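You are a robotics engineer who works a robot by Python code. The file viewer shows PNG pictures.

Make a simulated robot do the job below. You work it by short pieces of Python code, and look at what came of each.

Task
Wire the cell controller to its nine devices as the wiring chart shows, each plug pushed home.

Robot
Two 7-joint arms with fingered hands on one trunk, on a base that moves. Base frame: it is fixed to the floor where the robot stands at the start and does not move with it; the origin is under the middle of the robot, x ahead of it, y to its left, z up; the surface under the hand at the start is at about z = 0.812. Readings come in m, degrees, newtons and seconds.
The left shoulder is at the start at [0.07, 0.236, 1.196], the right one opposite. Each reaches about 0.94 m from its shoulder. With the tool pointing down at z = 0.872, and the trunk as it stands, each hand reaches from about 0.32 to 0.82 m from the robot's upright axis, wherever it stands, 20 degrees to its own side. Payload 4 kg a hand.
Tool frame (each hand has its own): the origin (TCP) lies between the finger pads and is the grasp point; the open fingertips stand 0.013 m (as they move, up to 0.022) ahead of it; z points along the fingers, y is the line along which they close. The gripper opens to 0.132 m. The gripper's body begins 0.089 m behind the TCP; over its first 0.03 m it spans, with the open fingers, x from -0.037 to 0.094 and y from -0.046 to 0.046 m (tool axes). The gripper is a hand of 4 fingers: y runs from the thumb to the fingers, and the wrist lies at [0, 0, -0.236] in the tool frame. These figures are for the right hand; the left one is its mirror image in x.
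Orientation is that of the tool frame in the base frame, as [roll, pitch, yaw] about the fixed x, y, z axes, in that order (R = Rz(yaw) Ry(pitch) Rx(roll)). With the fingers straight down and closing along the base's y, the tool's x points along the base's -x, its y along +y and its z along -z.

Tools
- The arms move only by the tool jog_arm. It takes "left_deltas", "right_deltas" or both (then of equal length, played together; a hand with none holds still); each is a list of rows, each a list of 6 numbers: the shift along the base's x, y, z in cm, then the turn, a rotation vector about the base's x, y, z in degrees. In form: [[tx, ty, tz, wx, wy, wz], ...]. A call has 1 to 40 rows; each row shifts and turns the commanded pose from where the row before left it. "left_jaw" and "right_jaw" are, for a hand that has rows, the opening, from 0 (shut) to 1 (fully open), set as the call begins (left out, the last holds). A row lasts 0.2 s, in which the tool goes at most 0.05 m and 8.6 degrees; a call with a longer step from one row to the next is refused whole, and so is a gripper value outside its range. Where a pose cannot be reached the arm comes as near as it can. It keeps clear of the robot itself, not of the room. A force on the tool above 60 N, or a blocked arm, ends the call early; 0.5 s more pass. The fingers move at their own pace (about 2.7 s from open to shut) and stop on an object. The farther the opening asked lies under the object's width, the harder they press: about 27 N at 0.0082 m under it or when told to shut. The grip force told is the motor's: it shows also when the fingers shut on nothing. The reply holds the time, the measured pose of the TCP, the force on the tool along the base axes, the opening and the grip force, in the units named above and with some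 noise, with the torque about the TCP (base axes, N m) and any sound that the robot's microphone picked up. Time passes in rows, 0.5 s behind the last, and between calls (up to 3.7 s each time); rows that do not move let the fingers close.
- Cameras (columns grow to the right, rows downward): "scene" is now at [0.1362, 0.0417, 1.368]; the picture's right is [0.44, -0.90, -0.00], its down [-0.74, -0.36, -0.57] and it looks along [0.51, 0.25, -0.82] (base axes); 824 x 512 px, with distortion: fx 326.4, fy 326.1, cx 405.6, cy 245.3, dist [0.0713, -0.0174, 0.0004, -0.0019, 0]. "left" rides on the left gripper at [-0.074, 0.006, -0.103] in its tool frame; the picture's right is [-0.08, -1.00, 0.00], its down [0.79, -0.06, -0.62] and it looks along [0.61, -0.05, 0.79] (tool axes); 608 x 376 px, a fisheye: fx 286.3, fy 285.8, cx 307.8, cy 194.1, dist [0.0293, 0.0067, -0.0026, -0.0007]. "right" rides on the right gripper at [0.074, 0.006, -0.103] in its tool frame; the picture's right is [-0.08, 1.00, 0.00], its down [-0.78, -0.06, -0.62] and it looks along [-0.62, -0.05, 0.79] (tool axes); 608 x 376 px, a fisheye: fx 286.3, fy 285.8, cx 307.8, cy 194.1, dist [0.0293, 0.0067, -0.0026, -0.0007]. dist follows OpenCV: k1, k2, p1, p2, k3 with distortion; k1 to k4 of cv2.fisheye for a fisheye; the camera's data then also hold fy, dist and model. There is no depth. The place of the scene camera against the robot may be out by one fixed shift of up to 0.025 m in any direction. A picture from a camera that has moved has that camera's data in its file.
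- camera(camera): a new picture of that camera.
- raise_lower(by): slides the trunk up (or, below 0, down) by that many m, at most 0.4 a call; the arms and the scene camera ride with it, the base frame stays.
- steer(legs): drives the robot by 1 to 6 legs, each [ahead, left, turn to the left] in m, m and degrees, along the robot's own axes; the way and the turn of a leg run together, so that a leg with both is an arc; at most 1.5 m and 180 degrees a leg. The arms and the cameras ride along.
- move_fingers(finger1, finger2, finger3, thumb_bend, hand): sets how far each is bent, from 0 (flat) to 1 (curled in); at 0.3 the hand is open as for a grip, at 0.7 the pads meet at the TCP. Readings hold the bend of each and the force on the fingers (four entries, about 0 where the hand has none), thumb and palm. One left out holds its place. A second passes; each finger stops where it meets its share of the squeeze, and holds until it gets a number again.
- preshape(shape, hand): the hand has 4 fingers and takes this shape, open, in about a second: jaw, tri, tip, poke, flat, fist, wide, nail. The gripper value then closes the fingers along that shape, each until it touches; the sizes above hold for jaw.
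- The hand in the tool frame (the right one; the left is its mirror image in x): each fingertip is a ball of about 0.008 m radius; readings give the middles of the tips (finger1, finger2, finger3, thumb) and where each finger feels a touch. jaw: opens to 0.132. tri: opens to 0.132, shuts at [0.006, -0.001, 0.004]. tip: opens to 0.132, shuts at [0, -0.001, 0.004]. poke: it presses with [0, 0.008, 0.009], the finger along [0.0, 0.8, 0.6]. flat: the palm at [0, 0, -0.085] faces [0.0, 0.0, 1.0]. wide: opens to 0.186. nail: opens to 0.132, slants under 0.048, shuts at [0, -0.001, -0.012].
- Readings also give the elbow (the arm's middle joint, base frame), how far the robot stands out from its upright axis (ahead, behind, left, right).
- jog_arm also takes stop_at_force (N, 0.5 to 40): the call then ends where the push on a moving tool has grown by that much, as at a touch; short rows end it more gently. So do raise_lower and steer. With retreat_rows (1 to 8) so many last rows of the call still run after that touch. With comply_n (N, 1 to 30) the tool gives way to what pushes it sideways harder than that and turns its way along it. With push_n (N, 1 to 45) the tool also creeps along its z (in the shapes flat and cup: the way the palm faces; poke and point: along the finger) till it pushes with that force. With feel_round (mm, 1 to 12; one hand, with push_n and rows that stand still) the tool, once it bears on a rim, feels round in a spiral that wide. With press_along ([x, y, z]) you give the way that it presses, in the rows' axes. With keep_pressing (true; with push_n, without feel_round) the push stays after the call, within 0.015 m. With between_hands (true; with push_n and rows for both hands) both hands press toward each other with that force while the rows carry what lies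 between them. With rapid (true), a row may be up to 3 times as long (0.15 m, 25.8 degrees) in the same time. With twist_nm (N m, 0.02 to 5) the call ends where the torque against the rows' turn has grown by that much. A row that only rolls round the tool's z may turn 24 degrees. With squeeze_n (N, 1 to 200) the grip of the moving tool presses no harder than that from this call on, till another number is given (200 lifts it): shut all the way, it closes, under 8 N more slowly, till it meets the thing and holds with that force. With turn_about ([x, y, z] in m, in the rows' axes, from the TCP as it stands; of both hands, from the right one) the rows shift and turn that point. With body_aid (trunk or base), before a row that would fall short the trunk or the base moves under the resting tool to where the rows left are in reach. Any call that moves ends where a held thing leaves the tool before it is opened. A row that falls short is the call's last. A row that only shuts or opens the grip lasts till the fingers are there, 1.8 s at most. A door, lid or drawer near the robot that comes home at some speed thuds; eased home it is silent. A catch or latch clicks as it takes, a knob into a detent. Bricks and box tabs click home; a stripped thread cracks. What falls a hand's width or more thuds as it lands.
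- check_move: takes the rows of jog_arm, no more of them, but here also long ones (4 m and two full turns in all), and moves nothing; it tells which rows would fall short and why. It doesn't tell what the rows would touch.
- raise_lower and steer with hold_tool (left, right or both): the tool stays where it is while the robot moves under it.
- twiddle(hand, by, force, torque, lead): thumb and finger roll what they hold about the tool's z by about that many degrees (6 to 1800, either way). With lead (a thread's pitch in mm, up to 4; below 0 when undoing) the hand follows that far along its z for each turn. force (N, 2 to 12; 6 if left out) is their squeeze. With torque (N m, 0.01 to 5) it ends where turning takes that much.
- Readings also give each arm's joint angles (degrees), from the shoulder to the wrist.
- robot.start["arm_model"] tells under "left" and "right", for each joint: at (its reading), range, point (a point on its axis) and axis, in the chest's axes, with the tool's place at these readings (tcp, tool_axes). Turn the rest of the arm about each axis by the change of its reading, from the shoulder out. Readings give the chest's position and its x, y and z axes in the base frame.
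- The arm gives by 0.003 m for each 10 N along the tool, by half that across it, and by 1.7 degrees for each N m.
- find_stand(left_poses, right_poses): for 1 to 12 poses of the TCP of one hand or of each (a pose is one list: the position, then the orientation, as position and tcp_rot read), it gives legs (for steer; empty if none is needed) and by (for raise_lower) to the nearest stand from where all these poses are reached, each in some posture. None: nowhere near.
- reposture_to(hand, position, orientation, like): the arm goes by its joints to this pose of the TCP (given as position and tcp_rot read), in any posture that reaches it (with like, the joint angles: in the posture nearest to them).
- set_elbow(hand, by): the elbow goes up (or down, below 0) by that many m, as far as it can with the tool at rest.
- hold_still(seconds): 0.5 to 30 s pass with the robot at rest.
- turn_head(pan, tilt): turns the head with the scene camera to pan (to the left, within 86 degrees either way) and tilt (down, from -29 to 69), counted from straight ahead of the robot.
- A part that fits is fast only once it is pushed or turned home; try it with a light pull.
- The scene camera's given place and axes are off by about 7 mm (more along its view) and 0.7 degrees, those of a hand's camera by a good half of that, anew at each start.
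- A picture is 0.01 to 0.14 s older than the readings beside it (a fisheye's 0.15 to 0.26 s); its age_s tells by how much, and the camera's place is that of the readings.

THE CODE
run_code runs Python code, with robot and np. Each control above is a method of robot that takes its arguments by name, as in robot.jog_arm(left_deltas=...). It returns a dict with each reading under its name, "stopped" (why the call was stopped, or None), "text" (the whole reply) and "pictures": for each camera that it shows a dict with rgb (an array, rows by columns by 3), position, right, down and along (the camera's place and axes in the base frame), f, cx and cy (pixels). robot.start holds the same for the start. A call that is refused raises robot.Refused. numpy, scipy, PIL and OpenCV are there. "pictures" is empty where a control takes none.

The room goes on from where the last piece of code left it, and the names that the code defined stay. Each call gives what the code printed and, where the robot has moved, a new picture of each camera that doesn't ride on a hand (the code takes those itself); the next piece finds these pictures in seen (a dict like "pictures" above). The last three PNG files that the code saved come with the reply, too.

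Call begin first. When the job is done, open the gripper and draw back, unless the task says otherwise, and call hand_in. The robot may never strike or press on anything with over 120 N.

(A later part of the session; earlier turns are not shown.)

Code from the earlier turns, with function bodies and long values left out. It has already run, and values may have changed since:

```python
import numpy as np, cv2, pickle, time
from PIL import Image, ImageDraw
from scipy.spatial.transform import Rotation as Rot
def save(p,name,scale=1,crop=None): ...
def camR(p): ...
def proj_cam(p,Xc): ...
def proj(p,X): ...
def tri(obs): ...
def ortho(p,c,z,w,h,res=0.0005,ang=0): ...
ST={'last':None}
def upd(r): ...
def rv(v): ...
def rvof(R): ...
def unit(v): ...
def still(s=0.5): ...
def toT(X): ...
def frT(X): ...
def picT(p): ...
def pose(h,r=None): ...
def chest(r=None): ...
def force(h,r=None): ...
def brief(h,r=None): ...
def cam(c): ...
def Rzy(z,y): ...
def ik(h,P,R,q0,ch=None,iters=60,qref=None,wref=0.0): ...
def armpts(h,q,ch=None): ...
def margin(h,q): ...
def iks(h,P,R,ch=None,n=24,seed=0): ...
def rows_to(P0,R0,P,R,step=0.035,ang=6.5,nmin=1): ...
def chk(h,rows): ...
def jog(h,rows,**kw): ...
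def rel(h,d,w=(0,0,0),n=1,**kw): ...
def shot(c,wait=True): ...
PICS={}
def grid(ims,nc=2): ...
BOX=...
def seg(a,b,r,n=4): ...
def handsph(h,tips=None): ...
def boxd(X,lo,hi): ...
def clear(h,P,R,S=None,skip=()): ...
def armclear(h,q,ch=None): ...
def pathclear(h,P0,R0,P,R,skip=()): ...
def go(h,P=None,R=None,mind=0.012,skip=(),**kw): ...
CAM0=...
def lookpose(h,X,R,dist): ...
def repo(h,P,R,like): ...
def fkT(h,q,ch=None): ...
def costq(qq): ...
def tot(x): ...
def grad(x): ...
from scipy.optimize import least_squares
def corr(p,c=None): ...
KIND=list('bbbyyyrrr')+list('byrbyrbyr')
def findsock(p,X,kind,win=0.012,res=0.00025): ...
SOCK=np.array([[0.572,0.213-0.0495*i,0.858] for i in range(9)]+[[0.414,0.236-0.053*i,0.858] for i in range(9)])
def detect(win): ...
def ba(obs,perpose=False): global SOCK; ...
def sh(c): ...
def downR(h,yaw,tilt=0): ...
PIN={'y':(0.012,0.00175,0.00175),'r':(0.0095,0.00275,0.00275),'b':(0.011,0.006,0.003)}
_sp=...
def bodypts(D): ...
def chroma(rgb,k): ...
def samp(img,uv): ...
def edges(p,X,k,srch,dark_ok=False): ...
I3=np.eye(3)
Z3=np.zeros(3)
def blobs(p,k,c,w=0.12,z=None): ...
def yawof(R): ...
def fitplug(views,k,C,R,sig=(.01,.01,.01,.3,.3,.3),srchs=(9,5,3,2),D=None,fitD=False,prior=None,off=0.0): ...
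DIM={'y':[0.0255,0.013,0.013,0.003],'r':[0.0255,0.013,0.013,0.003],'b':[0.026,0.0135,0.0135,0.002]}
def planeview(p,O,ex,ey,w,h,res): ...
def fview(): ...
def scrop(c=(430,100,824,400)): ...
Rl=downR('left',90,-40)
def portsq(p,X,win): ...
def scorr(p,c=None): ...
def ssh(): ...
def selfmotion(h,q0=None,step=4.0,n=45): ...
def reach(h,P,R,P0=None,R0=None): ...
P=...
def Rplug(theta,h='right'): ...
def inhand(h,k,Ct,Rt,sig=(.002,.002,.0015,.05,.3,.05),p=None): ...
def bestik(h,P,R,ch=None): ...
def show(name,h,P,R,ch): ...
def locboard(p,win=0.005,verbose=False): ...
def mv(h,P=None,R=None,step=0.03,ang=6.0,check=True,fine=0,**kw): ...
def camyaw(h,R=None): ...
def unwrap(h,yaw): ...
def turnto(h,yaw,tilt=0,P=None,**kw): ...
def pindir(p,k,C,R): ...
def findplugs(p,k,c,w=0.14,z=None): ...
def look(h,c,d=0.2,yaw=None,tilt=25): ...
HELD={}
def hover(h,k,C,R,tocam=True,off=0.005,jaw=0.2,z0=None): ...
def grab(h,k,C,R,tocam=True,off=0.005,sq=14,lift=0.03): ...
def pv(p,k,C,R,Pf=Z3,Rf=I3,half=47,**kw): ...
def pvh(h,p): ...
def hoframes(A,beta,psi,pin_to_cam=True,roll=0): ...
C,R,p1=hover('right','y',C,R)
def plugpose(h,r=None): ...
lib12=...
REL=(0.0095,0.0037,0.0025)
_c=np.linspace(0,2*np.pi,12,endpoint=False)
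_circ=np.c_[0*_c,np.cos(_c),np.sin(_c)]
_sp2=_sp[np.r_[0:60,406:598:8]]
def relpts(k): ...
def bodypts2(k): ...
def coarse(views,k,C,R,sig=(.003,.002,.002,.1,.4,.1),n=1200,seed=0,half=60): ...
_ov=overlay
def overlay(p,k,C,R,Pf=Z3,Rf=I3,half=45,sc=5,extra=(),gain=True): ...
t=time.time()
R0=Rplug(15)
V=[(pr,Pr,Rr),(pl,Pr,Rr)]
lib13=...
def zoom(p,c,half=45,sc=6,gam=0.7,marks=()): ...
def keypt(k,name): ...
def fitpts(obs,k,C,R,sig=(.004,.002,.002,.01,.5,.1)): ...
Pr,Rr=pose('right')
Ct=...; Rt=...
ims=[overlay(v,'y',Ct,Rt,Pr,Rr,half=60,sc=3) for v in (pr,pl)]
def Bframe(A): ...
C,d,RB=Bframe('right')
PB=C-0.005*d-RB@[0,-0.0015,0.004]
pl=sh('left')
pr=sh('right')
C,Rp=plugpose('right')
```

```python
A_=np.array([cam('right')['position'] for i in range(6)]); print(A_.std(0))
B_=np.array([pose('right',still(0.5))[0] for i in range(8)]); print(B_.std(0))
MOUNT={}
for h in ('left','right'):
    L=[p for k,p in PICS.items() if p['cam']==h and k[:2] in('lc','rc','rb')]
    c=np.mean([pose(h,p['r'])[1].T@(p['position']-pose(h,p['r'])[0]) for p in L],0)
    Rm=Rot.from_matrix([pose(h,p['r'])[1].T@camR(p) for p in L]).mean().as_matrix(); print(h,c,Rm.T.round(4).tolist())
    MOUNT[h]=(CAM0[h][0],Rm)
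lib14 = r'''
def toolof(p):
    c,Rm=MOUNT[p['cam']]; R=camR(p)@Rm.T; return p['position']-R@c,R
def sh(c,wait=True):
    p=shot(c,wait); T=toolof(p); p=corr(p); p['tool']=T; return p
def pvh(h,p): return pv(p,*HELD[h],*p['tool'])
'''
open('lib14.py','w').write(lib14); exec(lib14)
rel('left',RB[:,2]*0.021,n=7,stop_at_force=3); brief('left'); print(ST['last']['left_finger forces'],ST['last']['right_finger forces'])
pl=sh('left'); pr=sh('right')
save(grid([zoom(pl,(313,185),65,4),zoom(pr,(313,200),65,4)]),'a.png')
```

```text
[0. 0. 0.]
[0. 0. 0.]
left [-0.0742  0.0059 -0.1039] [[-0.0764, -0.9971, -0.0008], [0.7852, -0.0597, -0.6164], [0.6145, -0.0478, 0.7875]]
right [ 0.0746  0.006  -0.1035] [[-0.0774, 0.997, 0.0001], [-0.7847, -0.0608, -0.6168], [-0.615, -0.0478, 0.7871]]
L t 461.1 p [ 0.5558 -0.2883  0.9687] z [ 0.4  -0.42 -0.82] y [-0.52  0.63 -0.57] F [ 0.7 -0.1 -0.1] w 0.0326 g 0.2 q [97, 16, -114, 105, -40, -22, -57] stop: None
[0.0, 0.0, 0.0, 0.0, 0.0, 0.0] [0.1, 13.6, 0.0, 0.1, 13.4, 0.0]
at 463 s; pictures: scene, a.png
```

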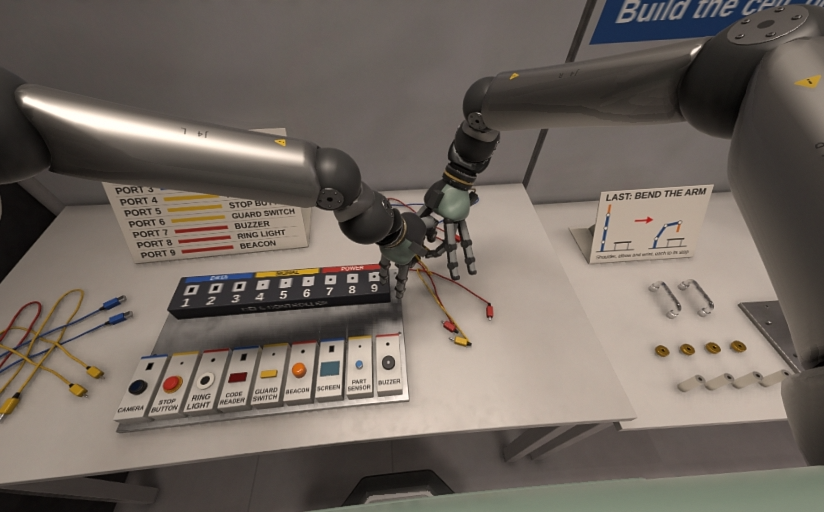

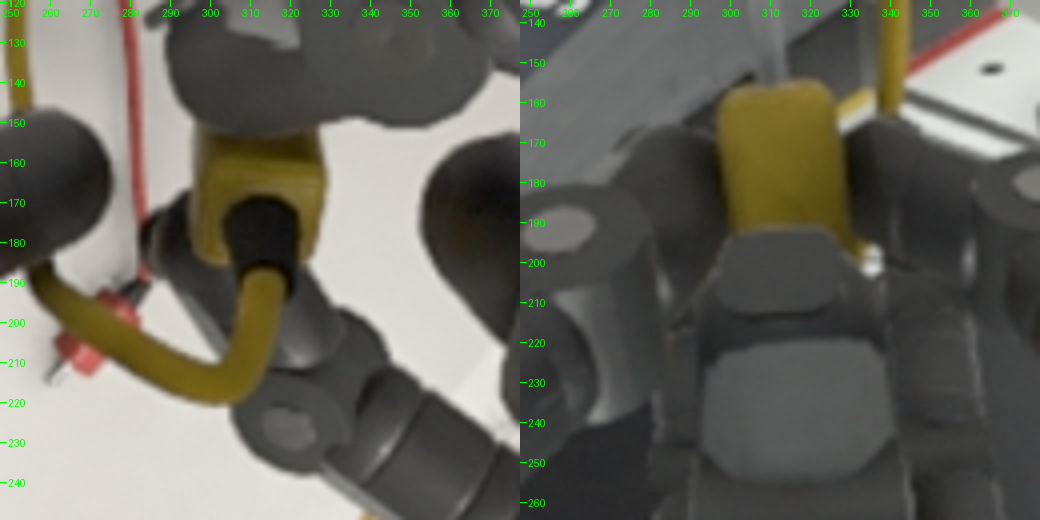

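```python
rel('left',RB[:,2]*0.003,n=2,stop_at_force=3)
r=jog('left',[[0]*6]*10,jaw=0.02,squeeze_n=20); print(r['left_gripper_width'],r['left_grip_force'],r['left_finger forces'],r['left_touch'],force('left'),force('right'))
assert 0.009<r['left_gripper_width']<0.016
r=upd(robot.move_fingers(hand='left',finger1=0,finger3=0))
r=jog('right',[[0]*6]*6,jaw=0.28); print(r['right_gripper_width'],r['left_finger forces'],r['left_touch'])
rel('right',RB[:,2]*0.04,n=6,stop_at_force=4); brief('right')
P,R=pose('right'); go('right',P-R[:,2]*0.06+[0.02,-0.06,0],step=0.02)
pl=sh('left'); Pl,Rl=pl['tool']
Ct,Rt=coarse([(pl,Pl,Rl)],'y',np.array([0,-0.0015,0.009]),Rplug(90,'left'),sig=(.0015,.002,.003,.1,.15,.1)); print(Ct,Rt[:,0],Rt[:,1])
HELD['left']=['y',Ct,Rt]; save(pvh('left',pl),'a.png')
```

```text
0.0066 12.9 [0.0, 13.9, 0.0, 0.1, 14.5, 0.0] [None, [0.0007, 0.0075, 0.0059], None, [-0.0002, -0.0044, 0.0043]] [0.3488 0.1733 0.08  ] [-0.3545 -0.1065  0.02  ]
Traceback (most recent call last):
  File "code57", line 4, in <module>
    assert 0.009<r['left_gripper_width']<0.016
           ^^^^^^^^^^^^^^^^^^^^^^^^^^^^^^^^^^^
AssertionError
at 471 s; pictures: scene
```

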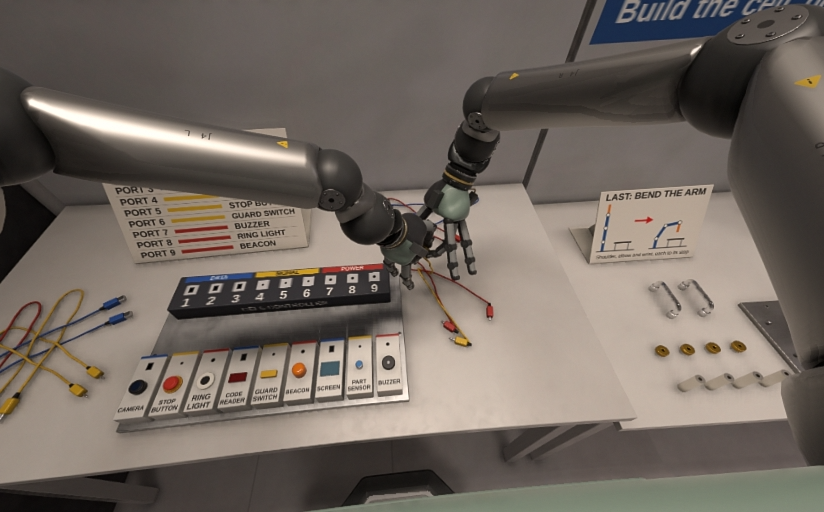

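```python
pl=sh('left'); pr=sh('right'); r=ST['last']; print(r['left_fingertips'],r['left_gripper_width'],r['left_touch'],r['right_touch'])
save(grid([zoom(pl,(313,185),65,4),zoom(pr,(313,200),65,4)]),'a.png')
```

```text
[[-0.0232, 0.0773, 0.0043], [0.0005, 0.0128, 0.0058], [0.0228, 0.0768, 0.0043], [-0.0006, -0.013, 0.0044]] 0.0066 [None, [-0.0004, 0.0076, 0.0061], None, [-0.0002, -0.0056, 0.0049]] [None, [-0.0006, 0.0059, 0.0055], None, [-0.0004, -0.0077, 0.0045]]
at 476 s; pictures: scene, a.png
```

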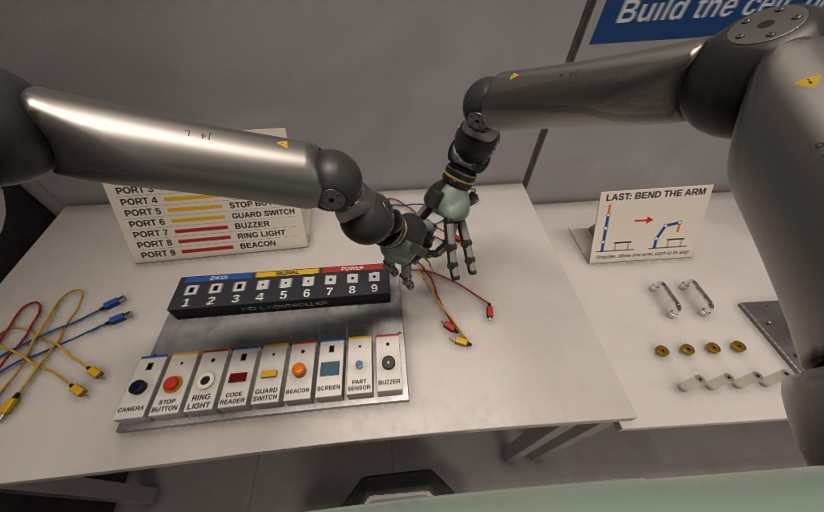

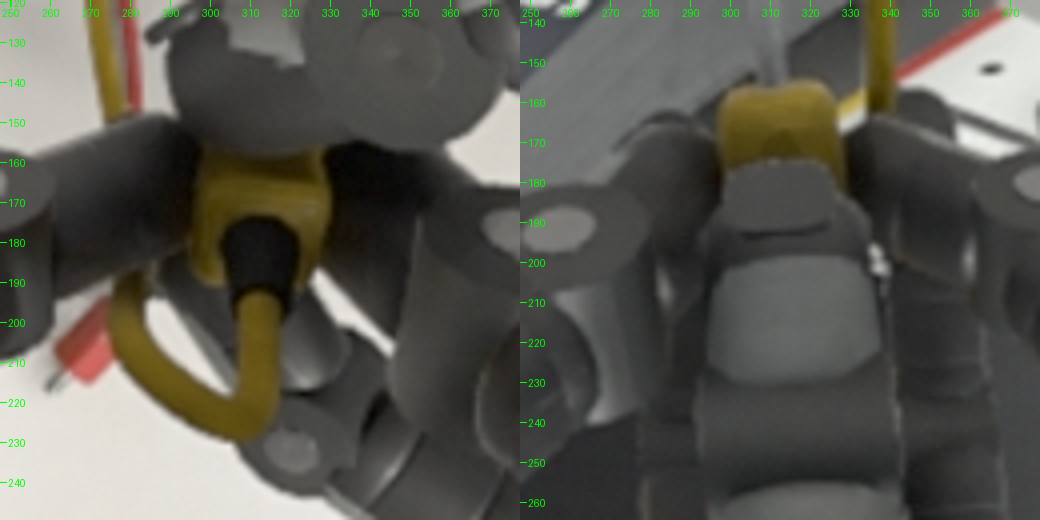

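```python
def gap(h,r=None):
    t=np.array((r or ST['last'])[h+'_fingertips']); return float(np.linalg.norm(t[1]-t[3]))
r=upd(robot.move_fingers(hand='left',finger1=0,finger3=0))
r=jog('right',[[0]*6]*6,jaw=0.28); print(gap('right'),r['left_finger forces'],r['left_touch'])
rel('right',RB[:,2]*0.04,n=6,stop_at_force=4); brief('right')
P,R=pose('right'); go('right',P-R[:,2]*0.06+[0.02,-0.06,0],step=0.02)
pl=sh('left'); Pl,Rl=pl['tool']
Ct,Rt=coarse([(pl,Pl,Rl)],'y',np.array([0,0.0,0.010]),Rplug(90,'left'),sig=(.0015,.002,.003,.1,.15,.1)); print(Ct,Rt[:,0],Rt[:,1])
HELD['left']=['y',Ct,Rt]; save(pvh('left',pl),'a.png')
```

```text
0.05592906221277092 [0.0, 14.3, 0.0, 0.1, 14.5, 0.1] [None, [0.0005, 0.0078, 0.0054], None, [0.0, -0.0066, 0.0041]]
R t 485.5 p [ 0.5755 -0.3065  0.9276] z [-0.32  0.39 -0.86] y [-0.77 -0.64 -0.01] F [-1.  -0.1  0.2] w 0.0386 g 0.1 q [97, 20, -128, 67, -50, 49, -75] stop: None
[-0.0004  0.0005  0.0078] [-0.047  -0.0013  0.9989] [-0.0982  0.9952 -0.0033]
at 488 s; pictures: scene, a.png
```

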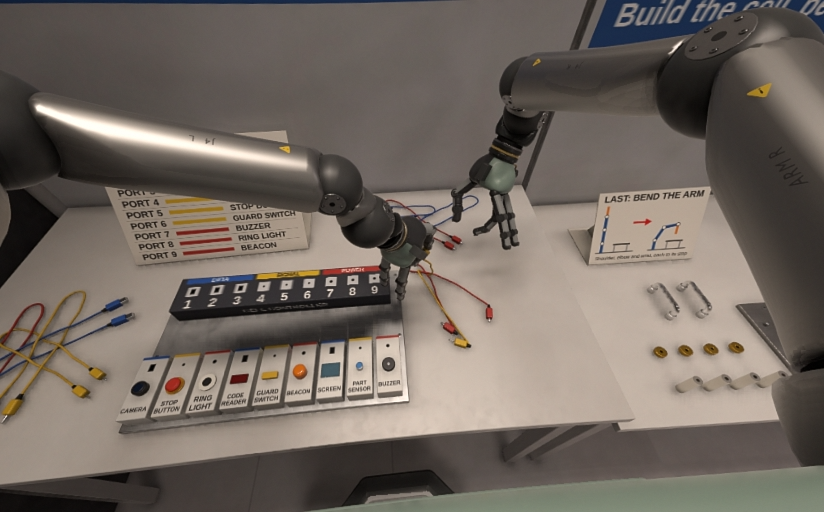

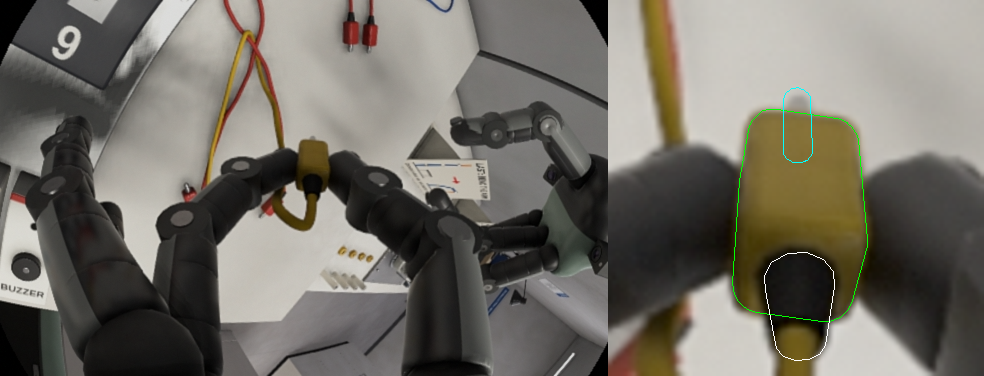

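```python
lib15 = r'''
def gap(h,r=None):
    t=np.array((r or ST['last'])[h+'_fingertips']); return float(np.linalg.norm(t[1]-t[3]))
def other(h): return 'left' if h=='right' else 'right'
def handsph(h,tips=None):
    tips=np.array(tips if tips is not None else ST['last'][h+'_fingertips']); s=1 if h=='right' else -1
    S=[]
    for i,t in enumerate(tips):
        sg=-1 if i==3 else 1
        b=np.array([t[0],sg*0.030,-0.088]); L=np.linalg.norm(t-b); bow=np.sqrt(max(0.113**2-L**2,0))*0.46
        d=(t-b)/L; n=sg*np.array([0,d[2],-d[1]]); m=b+0.5*(t-b)+n*bow
        S+=seg(b,m,0.0105,4)+seg(m,t,0.0095,4)[1:-1]+[np.r_[t,0.0085]]
    S+=[np.array([s*0.080,0.006,-0.108,0.022])]+seg([s*0.06,0,-0.115],[s*0.03,0,-0.125],0.020,2)
    S+=[np.array([0,y,z,0.038]) for y in(-0.008,0.008) for z in (-0.122,-0.16)]+seg([0,0,-0.19],[0,0,-0.30],0.045,4)
    return np.array(S)
def hh(h,P,R,S=None,Po=None,Ro=None):
    o=other(h)
    if Po is None: Po,Ro=pose(o)
    A=handsph(h) if S is None else S; B=handsph(o); X=A[:,:3]@R.T+P; Y=B[:,:3]@Ro.T+Po
    return float((np.linalg.norm(X[:,None]-Y[None],axis=2)-A[:,3:4]-B[:,3]).min())
def hhpath(h,P,R):
    P0,R0=pose(h); w=rvof(R@R0.T); S=handsph(h)
    return min(hh(h,P0+(np.array(P)-P0)*t,rv(w*t)@R0,S) for t in np.linspace(0,1,12)[1:])
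def obspose(h,X,az,el,D):
    R=downR(h,az,-(52-el)); return lookpose(h,X,R,D),R
def tipof(h):
    k,Ct,Rt=HELD[h]; return Ct+Rt@keypt(k,'tip')
def alignR(h,yaw):
    k,Ct,Rt=HELD[h]; R=downR(h,yaw); d=R@Rt[:,0]; a=np.cross(d,[0,0,-1.]); s=np.linalg.norm(a)
    return Rot.from_rotvec(a/max(s,1e-9)*np.arcsin(s)).as_matrix()@R
'''
open('lib15.py','w').write(lib15); exec(lib15)
print('knobs',[tri([(corr(PICS[a]),u),(corr(PICS[b]),v)]) for a,u,b,v in [('rb0',(314,68),'rb1',(136,99))]])
j=16; R=downR('left',130)
go('right',[0.52,-0.42,0.97],jaw=1.0)
go('left',[0.48,-0.2,0.96],downR('left',90),step=0.015,ang=4)
go('left',SOCK[j]+[0,0,0.008]-R@tipof('left'),R,step=0.012,ang=4); brief('left')
for az in (-60,-90,-120):
    P,Ro=obspose('right',SOCK[j]+[0,0,0.015],az,25,0.26); print(az,P,clear('right',P,Ro)[:2],hh('right',P,Ro),reach('right',P,Ro))
```

```text
knobs [(array([ 0.3726, -0.1459,  0.8591]), [array([0.1, 1.3]), array([-0.2, -1.1])])]
Traceback (most recent call last):
  File "code60", line 38, in <module>
    go('left',SOCK[j]+[0,0,0.008]-R@tipof('left'),R,step=0.012,ang=4); brief('left')
    ~~^^^^^^^^^^^^^^^^^^^^^^^^^^^^^^^^^^^^^^^^^^^^^^^^^^^^^^^^^^^^^^^
RuntimeError: too close (0.0083, 'knobs', [0.0, 0.013, 0.006])
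at 493 s; pictures: scene
```

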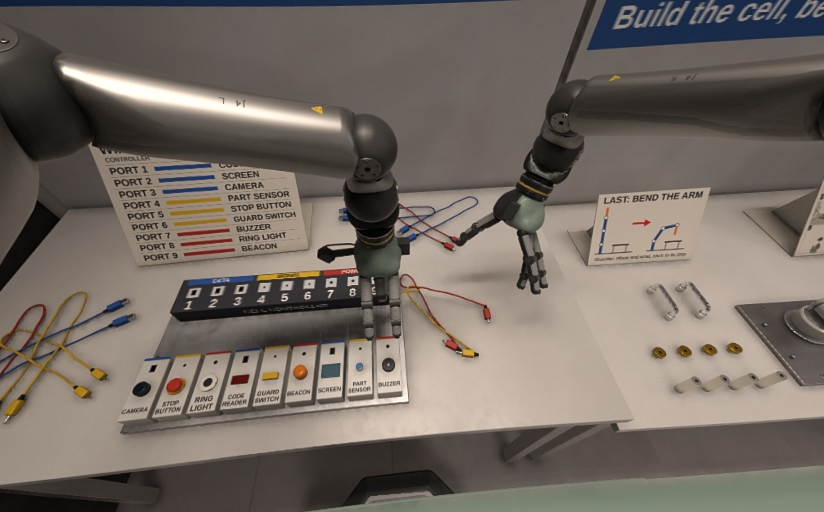

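```python
def colcen(p,X,fn,r=25):
    uv=proj(p,X)[0]; a=p['rgb'].astype(float); m=fn(a); yy,xx=np.mgrid[:a.shape[0],:a.shape[1]]; m&=np.hypot(xx-uv[0],yy-uv[1])<r
    return (xx[m].mean(),yy[m].mean())
red=lambda a:(a[...,0]>2*a[...,1])&(a[...,0]>90); org=lambda a:(a[...,0]>1.4*a[...,1])&(a[...,0]>2.5*a[...,2])&(a[...,0]>90)
print(tri([(corr(PICS[k]),colcen(corr(PICS[k]),[0.373,0.189,0.86],red)) for k in ['lc0','lc2','lc3','lc5','lc6','rb1']]))
print(tri([(corr(PICS[k]),colcen(corr(PICS[k]),[0.373,-0.035,0.86],org)) for k in ['rb0','rb1','rc0','rc1','rc5']]))
del BOX['knobs']
for j,(r_,h_) in zip(range(9,18),[(0.012,0.012),(0.014,0.018),(0.014,0.008),(0.012,0.006),(0.012,0.008),(0.011,0.024),(0.018,0.004),(0.007,0.014),(0.014,0.010)]):
    BOX['knob%d'%j]=((0.373-r_,SOCK[j,1]-r_,0.8),(0.373+r_,SOCK[j,1]+r_,0.8495+h_))
j=16
go('left',SOCK[j]+[0,0,0.008]-R@tipof('left'),R,step=0.012,ang=4); brief('left')
for az in (-60,-90,-120):
    P,Ro=obspose('right',SOCK[j]+[0,0,0.015],az,25,0.26); print(az,P,clear('right',P,Ro)[:2],hh('right',P,Ro),reach('right',P,Ro))
```

```text
(array([0.3721, 0.189 , 0.8586]), [array([-0.3, -1.7]), array([-0.4,  0.8]), array([-1. , -0.7]), array([-1.9, -0.5]), array([0.3, 1.2]), array([ 0.8, -1.2])])
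(array([ 0.3719, -0.0351,  0.8622]), [array([ 0.1, -0. ]), array([-0.3, -0.6]), array([-0.2, -0.2]), array([-0.1,  0.5]), array([ 0. , -0.3])])
L t 496.0 p [ 0.411  -0.1484  0.8923] z [ 0. -0. -1.] y [-0.77 -0.64 -0.  ] F [-0.4  1.   0.3] w 0.1025 g 14.5 q [89, 18, -111, 111, -71, -9, 42] stop: None
-60 [ 0.466  -0.2566  0.9162] (0.0454, 'ctrl') 0.054284373932567305 (True, '')
-90 [ 0.4038 -0.2697  0.9162] (0.0624, 'devs') 0.024954028003463184 (True, '')
-120 [ 0.3434 -0.25    0.9162] (0.056, 'devs') 0.02580267119784877 (True, '')
at 496 s; pictures: scene
```

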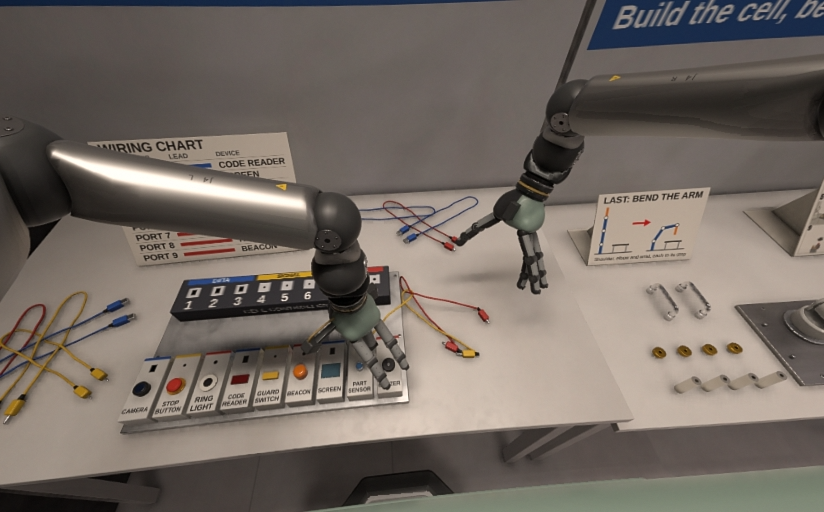

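```python
P,Ro=obspose('right',SOCK[j]+[0,0,0.015],-75,25,0.26); print(hhpath('right',P,Ro))
go('right',P+[0.02,-0.06,0.02],Ro); go('right',P,Ro); brief('right')
pl=sh('left'); pr=sh('right')
USED={j}
ql,jl,cl=locboard(pl,0.006,True); qr,jr,cr=locboard(pr,0.006,True); USED=set()
Pl,Rl=pl['tool']; k,Ct,Rt=HELD['left']
save(grid([pv(pl,'y',Ct,Rt,Pl,Rl),pv(pr,'y',Ct,Rt,Pl,Rl)],1),'a.png')
```

```text
0.03935990630529395
R t 499.0 p [ 0.4344 -0.2672  0.9159] z [-0.11  0.44 -0.89] y [-0.97 -0.26 -0.  ] F [-0.1 -0.1 -0.1] w 0.1316 g 0.1 q [88, 42, -111, 112, -48, 6, -37] stop: None
[5, 6] [ 0.0006  0.0002 -0.0001 -0.001   0.     -0.0011] 0.05
[7, 8, 17] [ 0.0008  0.0003  0.0009 -0.0005  0.0005  0.0015] 0.03
at 500 s; pictures: scene, a.png
```

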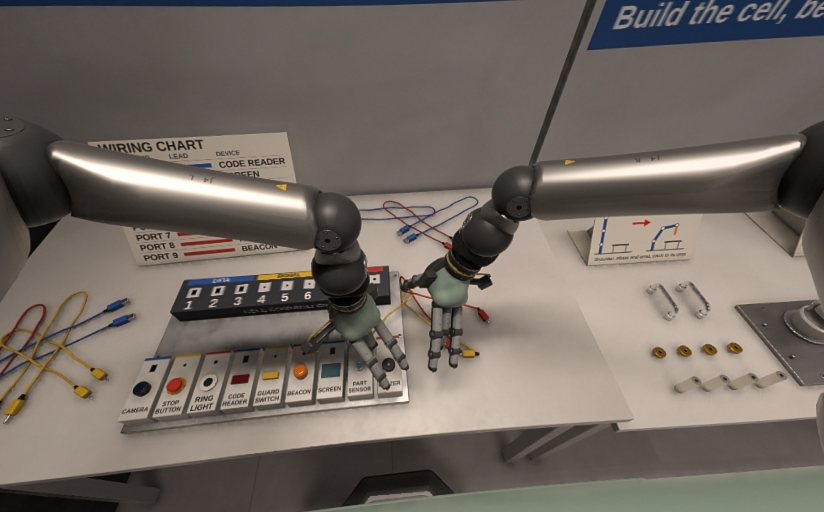

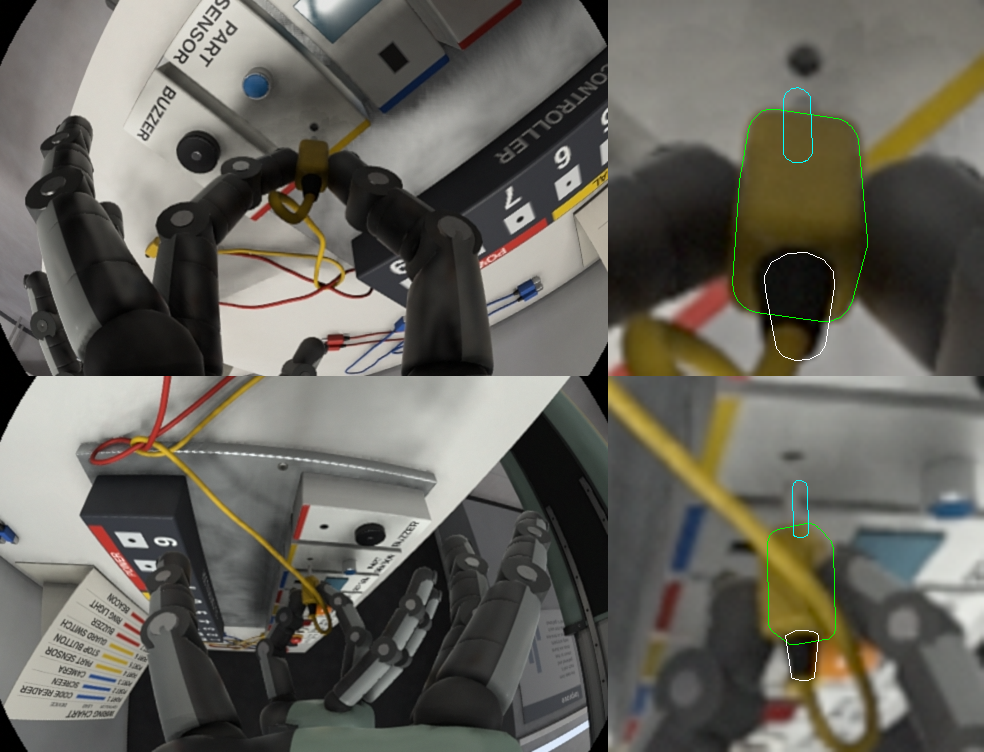

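```python
src=open('lib6.py').read(); i0=src.index('def findsock'); lib16=src[i0:].replace('np.median(g[ring])<80','np.median(g[ring])<40').replace('if im[m].mean(0).max()-im[m].mean(0).min()>25','if im[m].mean(0).max()-im[m].mean(0).min()>20')
lib16+= r'''
USED=set()
def locboard(p,win=0.005,verbose=False,skip=()):
    js=[];uvs=[]
    for j in range(18):
        if j in USED or j in skip: continue
        uv=findsock(p,SOCK[j],KIND[j],win)
        if uv is not None: js.append(j); uvs.append(uv)
    if len(js)==0: return p,[],np.zeros(6)
    uvs=np.array(uvs)
    def f(c):
        d=(proj(corr(p,c),SOCK[js])-uvs).ravel()/0.15; d=np.sign(d)*3*np.sqrt(np.log1p((d/3)**2))
        return np.r_[d,c[:3]/0.0015,c[3:]/0.002]
    s=least_squares(lambda c:np.r_[(proj(corr(p,c),SOCK[js])-uvs).ravel()/0.5,c[:3]/0.0015,c[3:]/0.002],np.zeros(6),x_scale=0.001)
    s=least_squares(f,s.x,x_scale=0.001); q=corr(p,s.x)
    if 'tool' in p:
        M=camR(q)@camR(p).T; q['tool']=(q['position']+M@(p['tool'][0]-p['position']),M@p['tool'][1])
    if verbose: print('board',js,(s.x*1000).round(1),np.abs(proj(q,SOCK[js])-uvs).max(1).round(2))
    return q,js,s.x
def inhand(h,p,sig=(.0012,.002,.002,.1,.08,.06),n=1500):
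    k,Ct,Rt=HELD[h]; V=[(p,*p['tool'])]
    C1,R1=coarse(V,k,Ct,Rt,sig=sig,n=n)
    C2,R2,D,info=fitplug(V,k,C1,R1,sig=sig,srchs=(3,2),prior=(Ct,Rt))
    return C2,R2,info,C1,R1
'''
open('lib16.py','w').write(lib16); exec(lib16)
ims=[]
for i in range(2):
    pl=sh('left'); ql,jl,cl=locboard(pl,0.005,True)
    C2,R2,info,C1,R1=inhand('left',ql); Pl,Rl=ql['tool']
    for C_,R_ in ((C1,R1),(C2,R2)):
        tip=C_+R_@keypt('y','tip'); print(C_,R_[:,0],'tip-hole',(Rl.T@(Pl+Rl@tip-SOCK[j])*1000).round(2),info)
    ims.append(overlay(ql,'y',C2,R2,Pl,Rl,half=40,sc=6,extra=[SOCK[j]]))
qr,jr,cr=locboard(pr,0.005,True); ims[1]=overlay(qr,'y',C2,R2,Pl,Rl,half=30,sc=8,extra=[SOCK[j]])
save(grid(ims),'a.png')
```

```text
board [5, 6, 15, 16] [ 0.4 -0.3 -0.6 -0.9 -0.9  1.3] [0.13 0.1  0.05 0.03]
[-0.0008  0.0007  0.0072] [-0.046  -0.0256  0.9986] tip-hole [ 0.92  0.66 -8.3 ] [(38, 0.16)]
[-0.0004  0.0007  0.0076] [-0.0433 -0.0248  0.9988] tip-hole [ 1.41  0.65 -7.94] [(38, 0.16)]
board [5, 6, 15, 16] [ 0.4 -0.3 -0.6 -0.9 -0.7  1.3] [0.12 0.09 0.06 0.04]
[-0.0008  0.0007  0.0072] [-0.0459 -0.0248  0.9986] tip-hole [ 0.93  0.7  -8.29] [(38, 0.12)]
[-0.0004  0.0007  0.0076] [-0.0422 -0.0241  0.9988] tip-hole [ 1.44  0.74 -7.92] [(38, 0.12)]
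board [7, 8, 15, 16, 17] [0.7 0.4 0.7 0.2 1.3 1.2] [0.03 0.06 2.71 0.07 0.1 ]
at 501 s; pictures: scene, a.png
```

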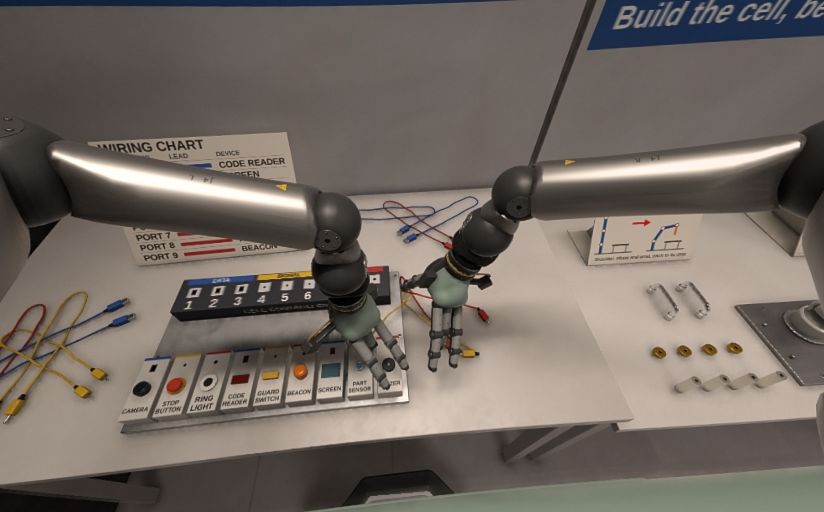

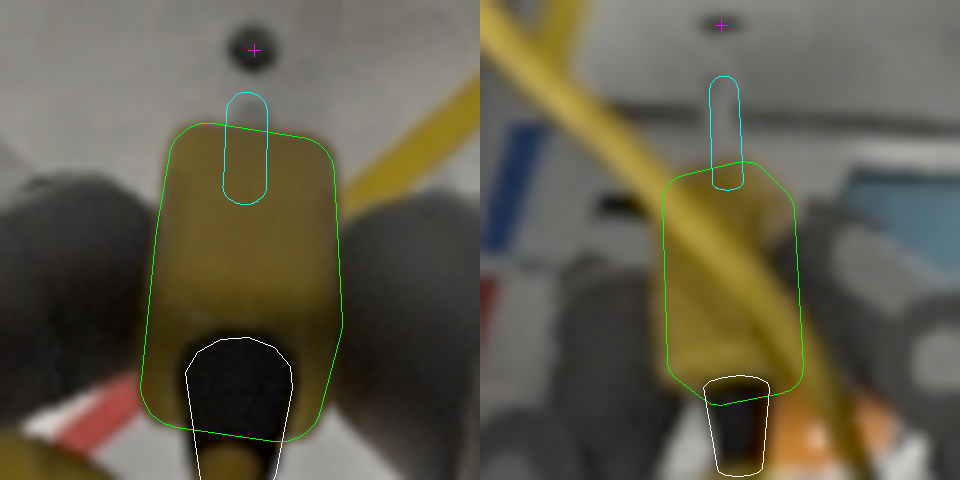

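```python
HELD['left']=['y',C2,R2]
lib17 = r'''
def state(h,j):
    p=sh(h); q,js,c=locboard(p,0.005); P,R=q['tool']; e=P+R@tipof(h)-SOCK[j]; return q,js,e
def servo(h,j,height,R=None,off=Z3,n=4,tol=0.00035):
    for i in range(n):
        q,js,e=state(h,j); P,Rc=q['tool']; Rn=Rc if R is None or i>1 else R
        Pn=SOCK[j]+off+[0,0,height]-Rn@tipof(h); w=rvof(Rn@Rc.T)
        print(' servo',(e*1000).round(2),np.linalg.norm(w).round(1),js)
        if np.linalg.norm((e-off)[:2])<tol and abs(e[2]-height)<0.0015 and np.linalg.norm(w)<0.8: break
        if i==n-1: break
        m=int(max(np.linalg.norm(Pn-P)/0.004,np.linalg.norm(w)/2))+1
        if np.linalg.norm(w)<0.8: w=Z3; Pn=SOCK[j]+off+[0,0,height]-Rc@tipof(h)
        rel(h,Pn-P,w,n=m)
    return q,e
def snd(r): return [l for l in r['text'].split('\n') if 'sound' in l or 'click' in l or 'heard' in l or 'thud' in l]
def press(h,dist,f,step=0.0008):
    z0=pose(h)[0][2]; r=rel(h,[0,0,-dist],n=min(40,max(1,int(dist/step))),stop_at_force=f)
    print(' press',round((z0-pose(h)[0][2])*1000,1),'mm F',force(h).round(1),(r['stopped'] or '')[:60],snd(r)); return r
'''
open('lib17.py','w').write(lib17); exec(lib17)
go('right',pose('right')[0]+[0.0,-0.03,0.0])
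q,e=servo('left',j,0.003,alignR('left',130))
r=press('left',0.009,3.0)
q,js,e=state('left',j); print(e*1000,js,force('left'))
pr=sh('right'); qr=locboard(pr)[0]
save(grid([overlay(q,*HELD['left'],*q['tool'],half=40,sc=6,extra=[SOCK[j]]),overlay(qr,*HELD['left'],*q['tool'],half=30,sc=8,extra=[SOCK[j]])]),'a.png')
```

```text
servo [ 0.23 -1.77  8.  ] 2.7 [5, 6, 15, 16]
 servo [0.16 0.05 3.77] 0.4 [5, 6, 15]
 press 7.8 mm F [-0.6 -0.7 -0.3] stopped in row 11 (left hand): the force on the tool changed []
[-0.1623  0.4402 -3.2172] [5, 6, 15] [-1.014  -1.0064  0.05  ]
at 508 s; pictures: scene, a.png
```

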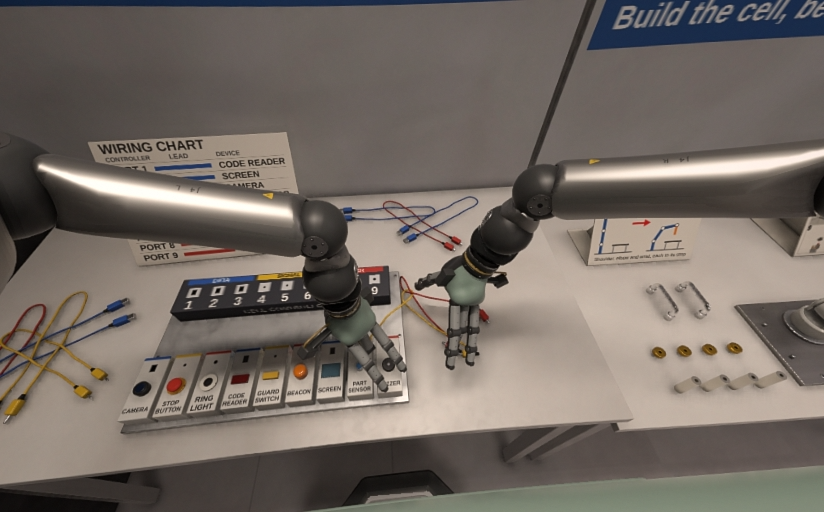

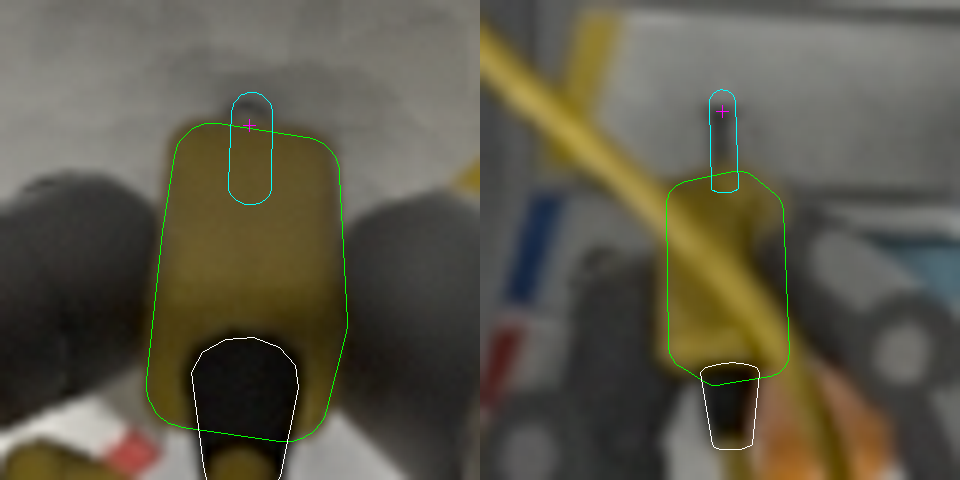

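```python
for i in range(9):
    r=rel('left',[0,0,-0.0017],n=2); s1=snd(r); q,js,e=state('left',j); print((e*1000).round(1),force('left').round(1),ST['last']['left_finger forces'],s1,r['stopped'])
    if force('left')[2]>14: break
C2,R2,info,C1,R1=inhand('left',q,sig=(.002,.002,.003,.1,.1,.1)); print(C2,R2[:,0],(q['tool'][0]+q['tool'][1]@(C2+R2@keypt('y','front'))-SOCK[j])*1000)
pr=sh('right'); qr=locboard(pr)[0]
save(grid([overlay(q,*HELD['left'],*q['tool'],half=40,sc=6,extra=[SOCK[j]]),overlay(qr,*HELD['left'],*q['tool'],half=30,sc=8,extra=[SOCK[j]])]),'a.png')
```

```text
[-0.1  0.5 -4.5] [-1.  -0.9  3.4] [0.0, 15.5, 0.0, 0.0, 14.4, 0.1] [] None
[-0.2 -0.1 -5.8] [-1.  -0.2  2.9] [0.0, 15.4, 0.1, 0.0, 14.8, 0.0] [] None
[ 0.   0.2 -7.5] [-0.9 -0.6  3.3] [0.0, 15.6, 0.1, 0.0, 14.3, 0.0] [] None
[ 0.   0.2 -8.5] [-1.  -0.8  5.6] [0.0, 15.8, 0.0, 0.0, 14.9, 0.0] [] None
[ 0.   0.1 -9. ] [-0.9 -0.7  6.4] [0.1, 15.9, 0.0, 0.0, 15.2, 0.0] [] None
[ 0.2 -0.1 -9.7] [-1.1 -0.1  8.7] [0.0, 16.4, 0.1, 0.0, 15.5, 0.0] [] None
[  0.5  -0.2 -10.6] [-1.2 -0.2 10.3] [0.0, 16.7, 0.0, 0.0, 15.9, 0.1] [] None
[  0.5  -0.1 -12.5] [-1.6  0.1  8.6] [0.0, 16.7, 0.1, 0.0, 15.6, 0.0] [] None
[  0.7   0.  -14.7] [-1.6 -0.2  9.2] [0.1, 17.0, 0.0, 0.0, 15.3, 0.0] ['heard: snap'] None
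[-0.0013  0.0016  0.0052] [-0.0908 -0.0247  0.9956] [-1.0168  0.7261  1.691 ]
at 518 s; pictures: scene, a.png
```

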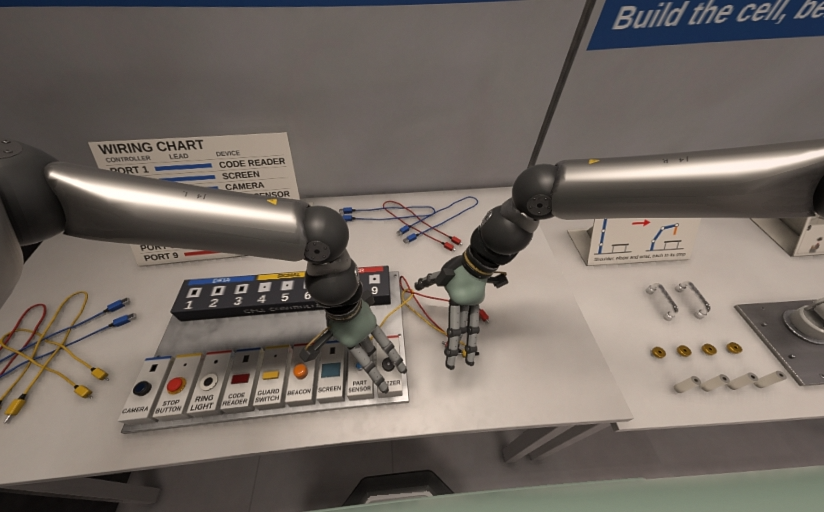

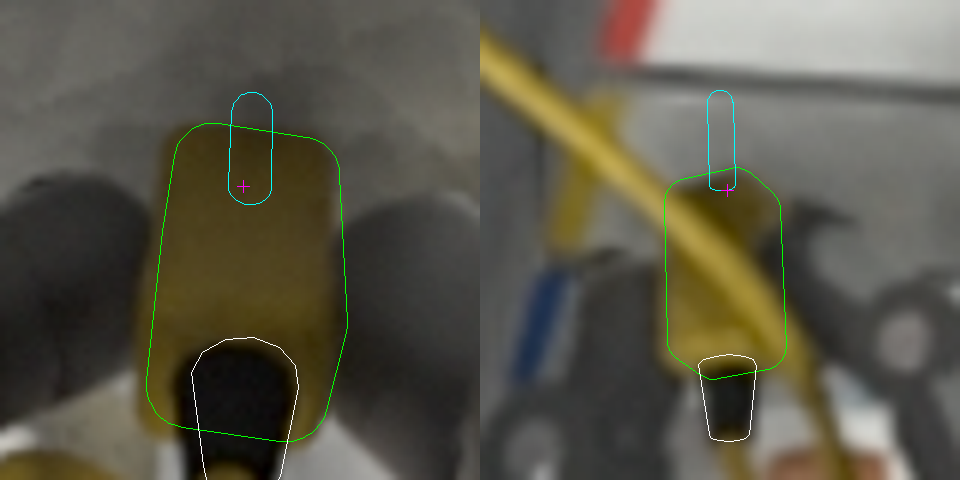

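```python
for i in range(2):
    r=rel('left',[0,0,-0.0015],n=2); s1=snd(r); q,js,e=state('left',j); print((e*1000).round(1),force('left').round(1),s1)
for i in range(6):
    r=rel('left',[0,0,0.002],n=2); s1=snd(r); q,js,e=state('left',j); print((e*1000).round(1),force('left').round(1),s1)
    if force('left')[2]<-1.5: break
rel('left',[0,0,-0.002],n=2)
r=jog('left',[[0]*6]*5,jaw=0.21); print(gap('left'),r['left_fingertips'],snd(r))
ims=[sh('left')]
r=rel('left',[0,0,0.03],n=6,stop_at_force=3); ims.append(sh('left')); print(r['stopped'],snd(r))
pr=sh('right'); qr=locboard(pr)[0]
ims.append(zoom(qr,SOCK[j]+[0,0,0.015],47,4))
save(grid(ims),'a.png')
```

```text
[  0.7   0.1 -15. ] [-2.4  0.1 11.4] []
[  0.8   0.2 -15.5] [-2.5  0.9 14.2] []
[  0.6   0.3 -15.1] [-1.   0.1  9.8] []
[  0.5   0.4 -14.8] [-1.9 -0.8  7.3] []
[  0.3   0.5 -14.3] [-1.3 -0.9  2.2] []
[  0.1   0.3 -13.8] [-0.9  0.2 -0. ] []
[ -0.1   0.4 -12.6] [-0.8 -0.4 -3.1] []
0.04504009325034752 [[-0.023, 0.1013, -0.0114], [-0.0001, 0.0218, 0.0047], [0.0233, 0.1023, -0.0119], [-0.0001, -0.0232, 0.0028]] []
None []
at 533 s; pictures: scene, a.png
```

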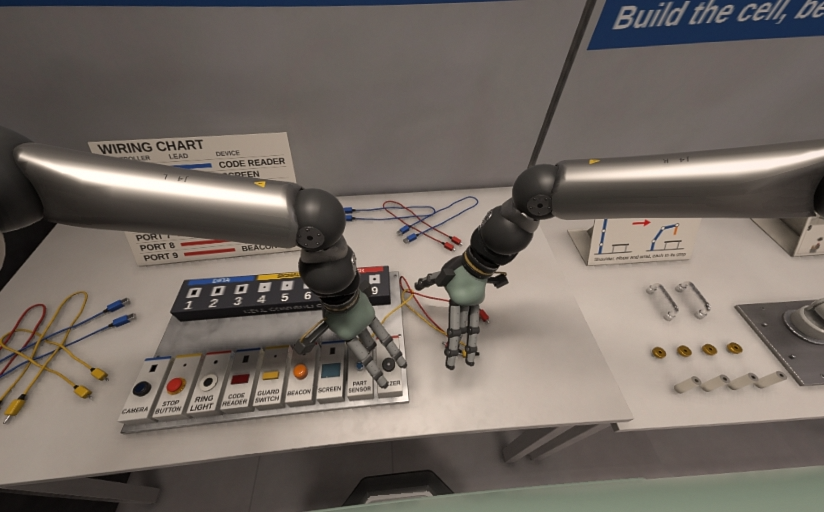

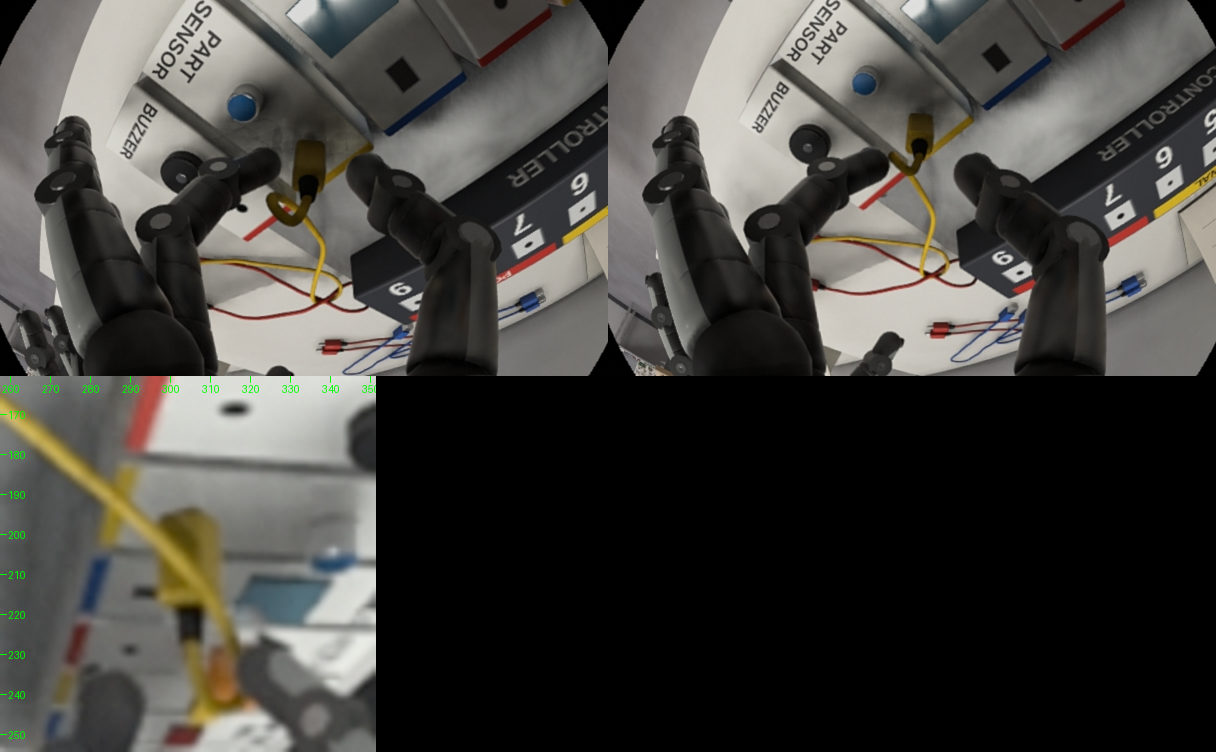

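```python
USED.add(16)
r=rel('left',[0,0,0.09],n=12,stop_at_force=3,jaw=0.3); print(r['stopped'])
go('left',[0.45,-0.02,1.0],downR('left',90))
go('right',pose('right')[0]+[0,0,0.05])
p=look('right',(0.47,-0.36),0.24,yaw=-100,tilt=30)
for k in 'ry':
    for C,R,info,sc in findplugs(p,k,(0.45,-0.40),0.26): print(k,C,round(yawof(R)),info,sc)
save(ortho(p,(0.48,-0.33),0.805,0.40,0.30,0.0005)[0],'a.png')
```

```text
None
r [ 0.4845 -0.4288  0.8065] -156 [(70, 0.12)] [109.  35.]
r [ 0.4147 -0.3416  0.8065] 59 [(62, 0.2)] [ 27. 125.]
y [ 0.3968 -0.3751  0.8065] 87 [(55, 0.08)] [ 25. 125.]
at 543 s; pictures: scene, a.png
```

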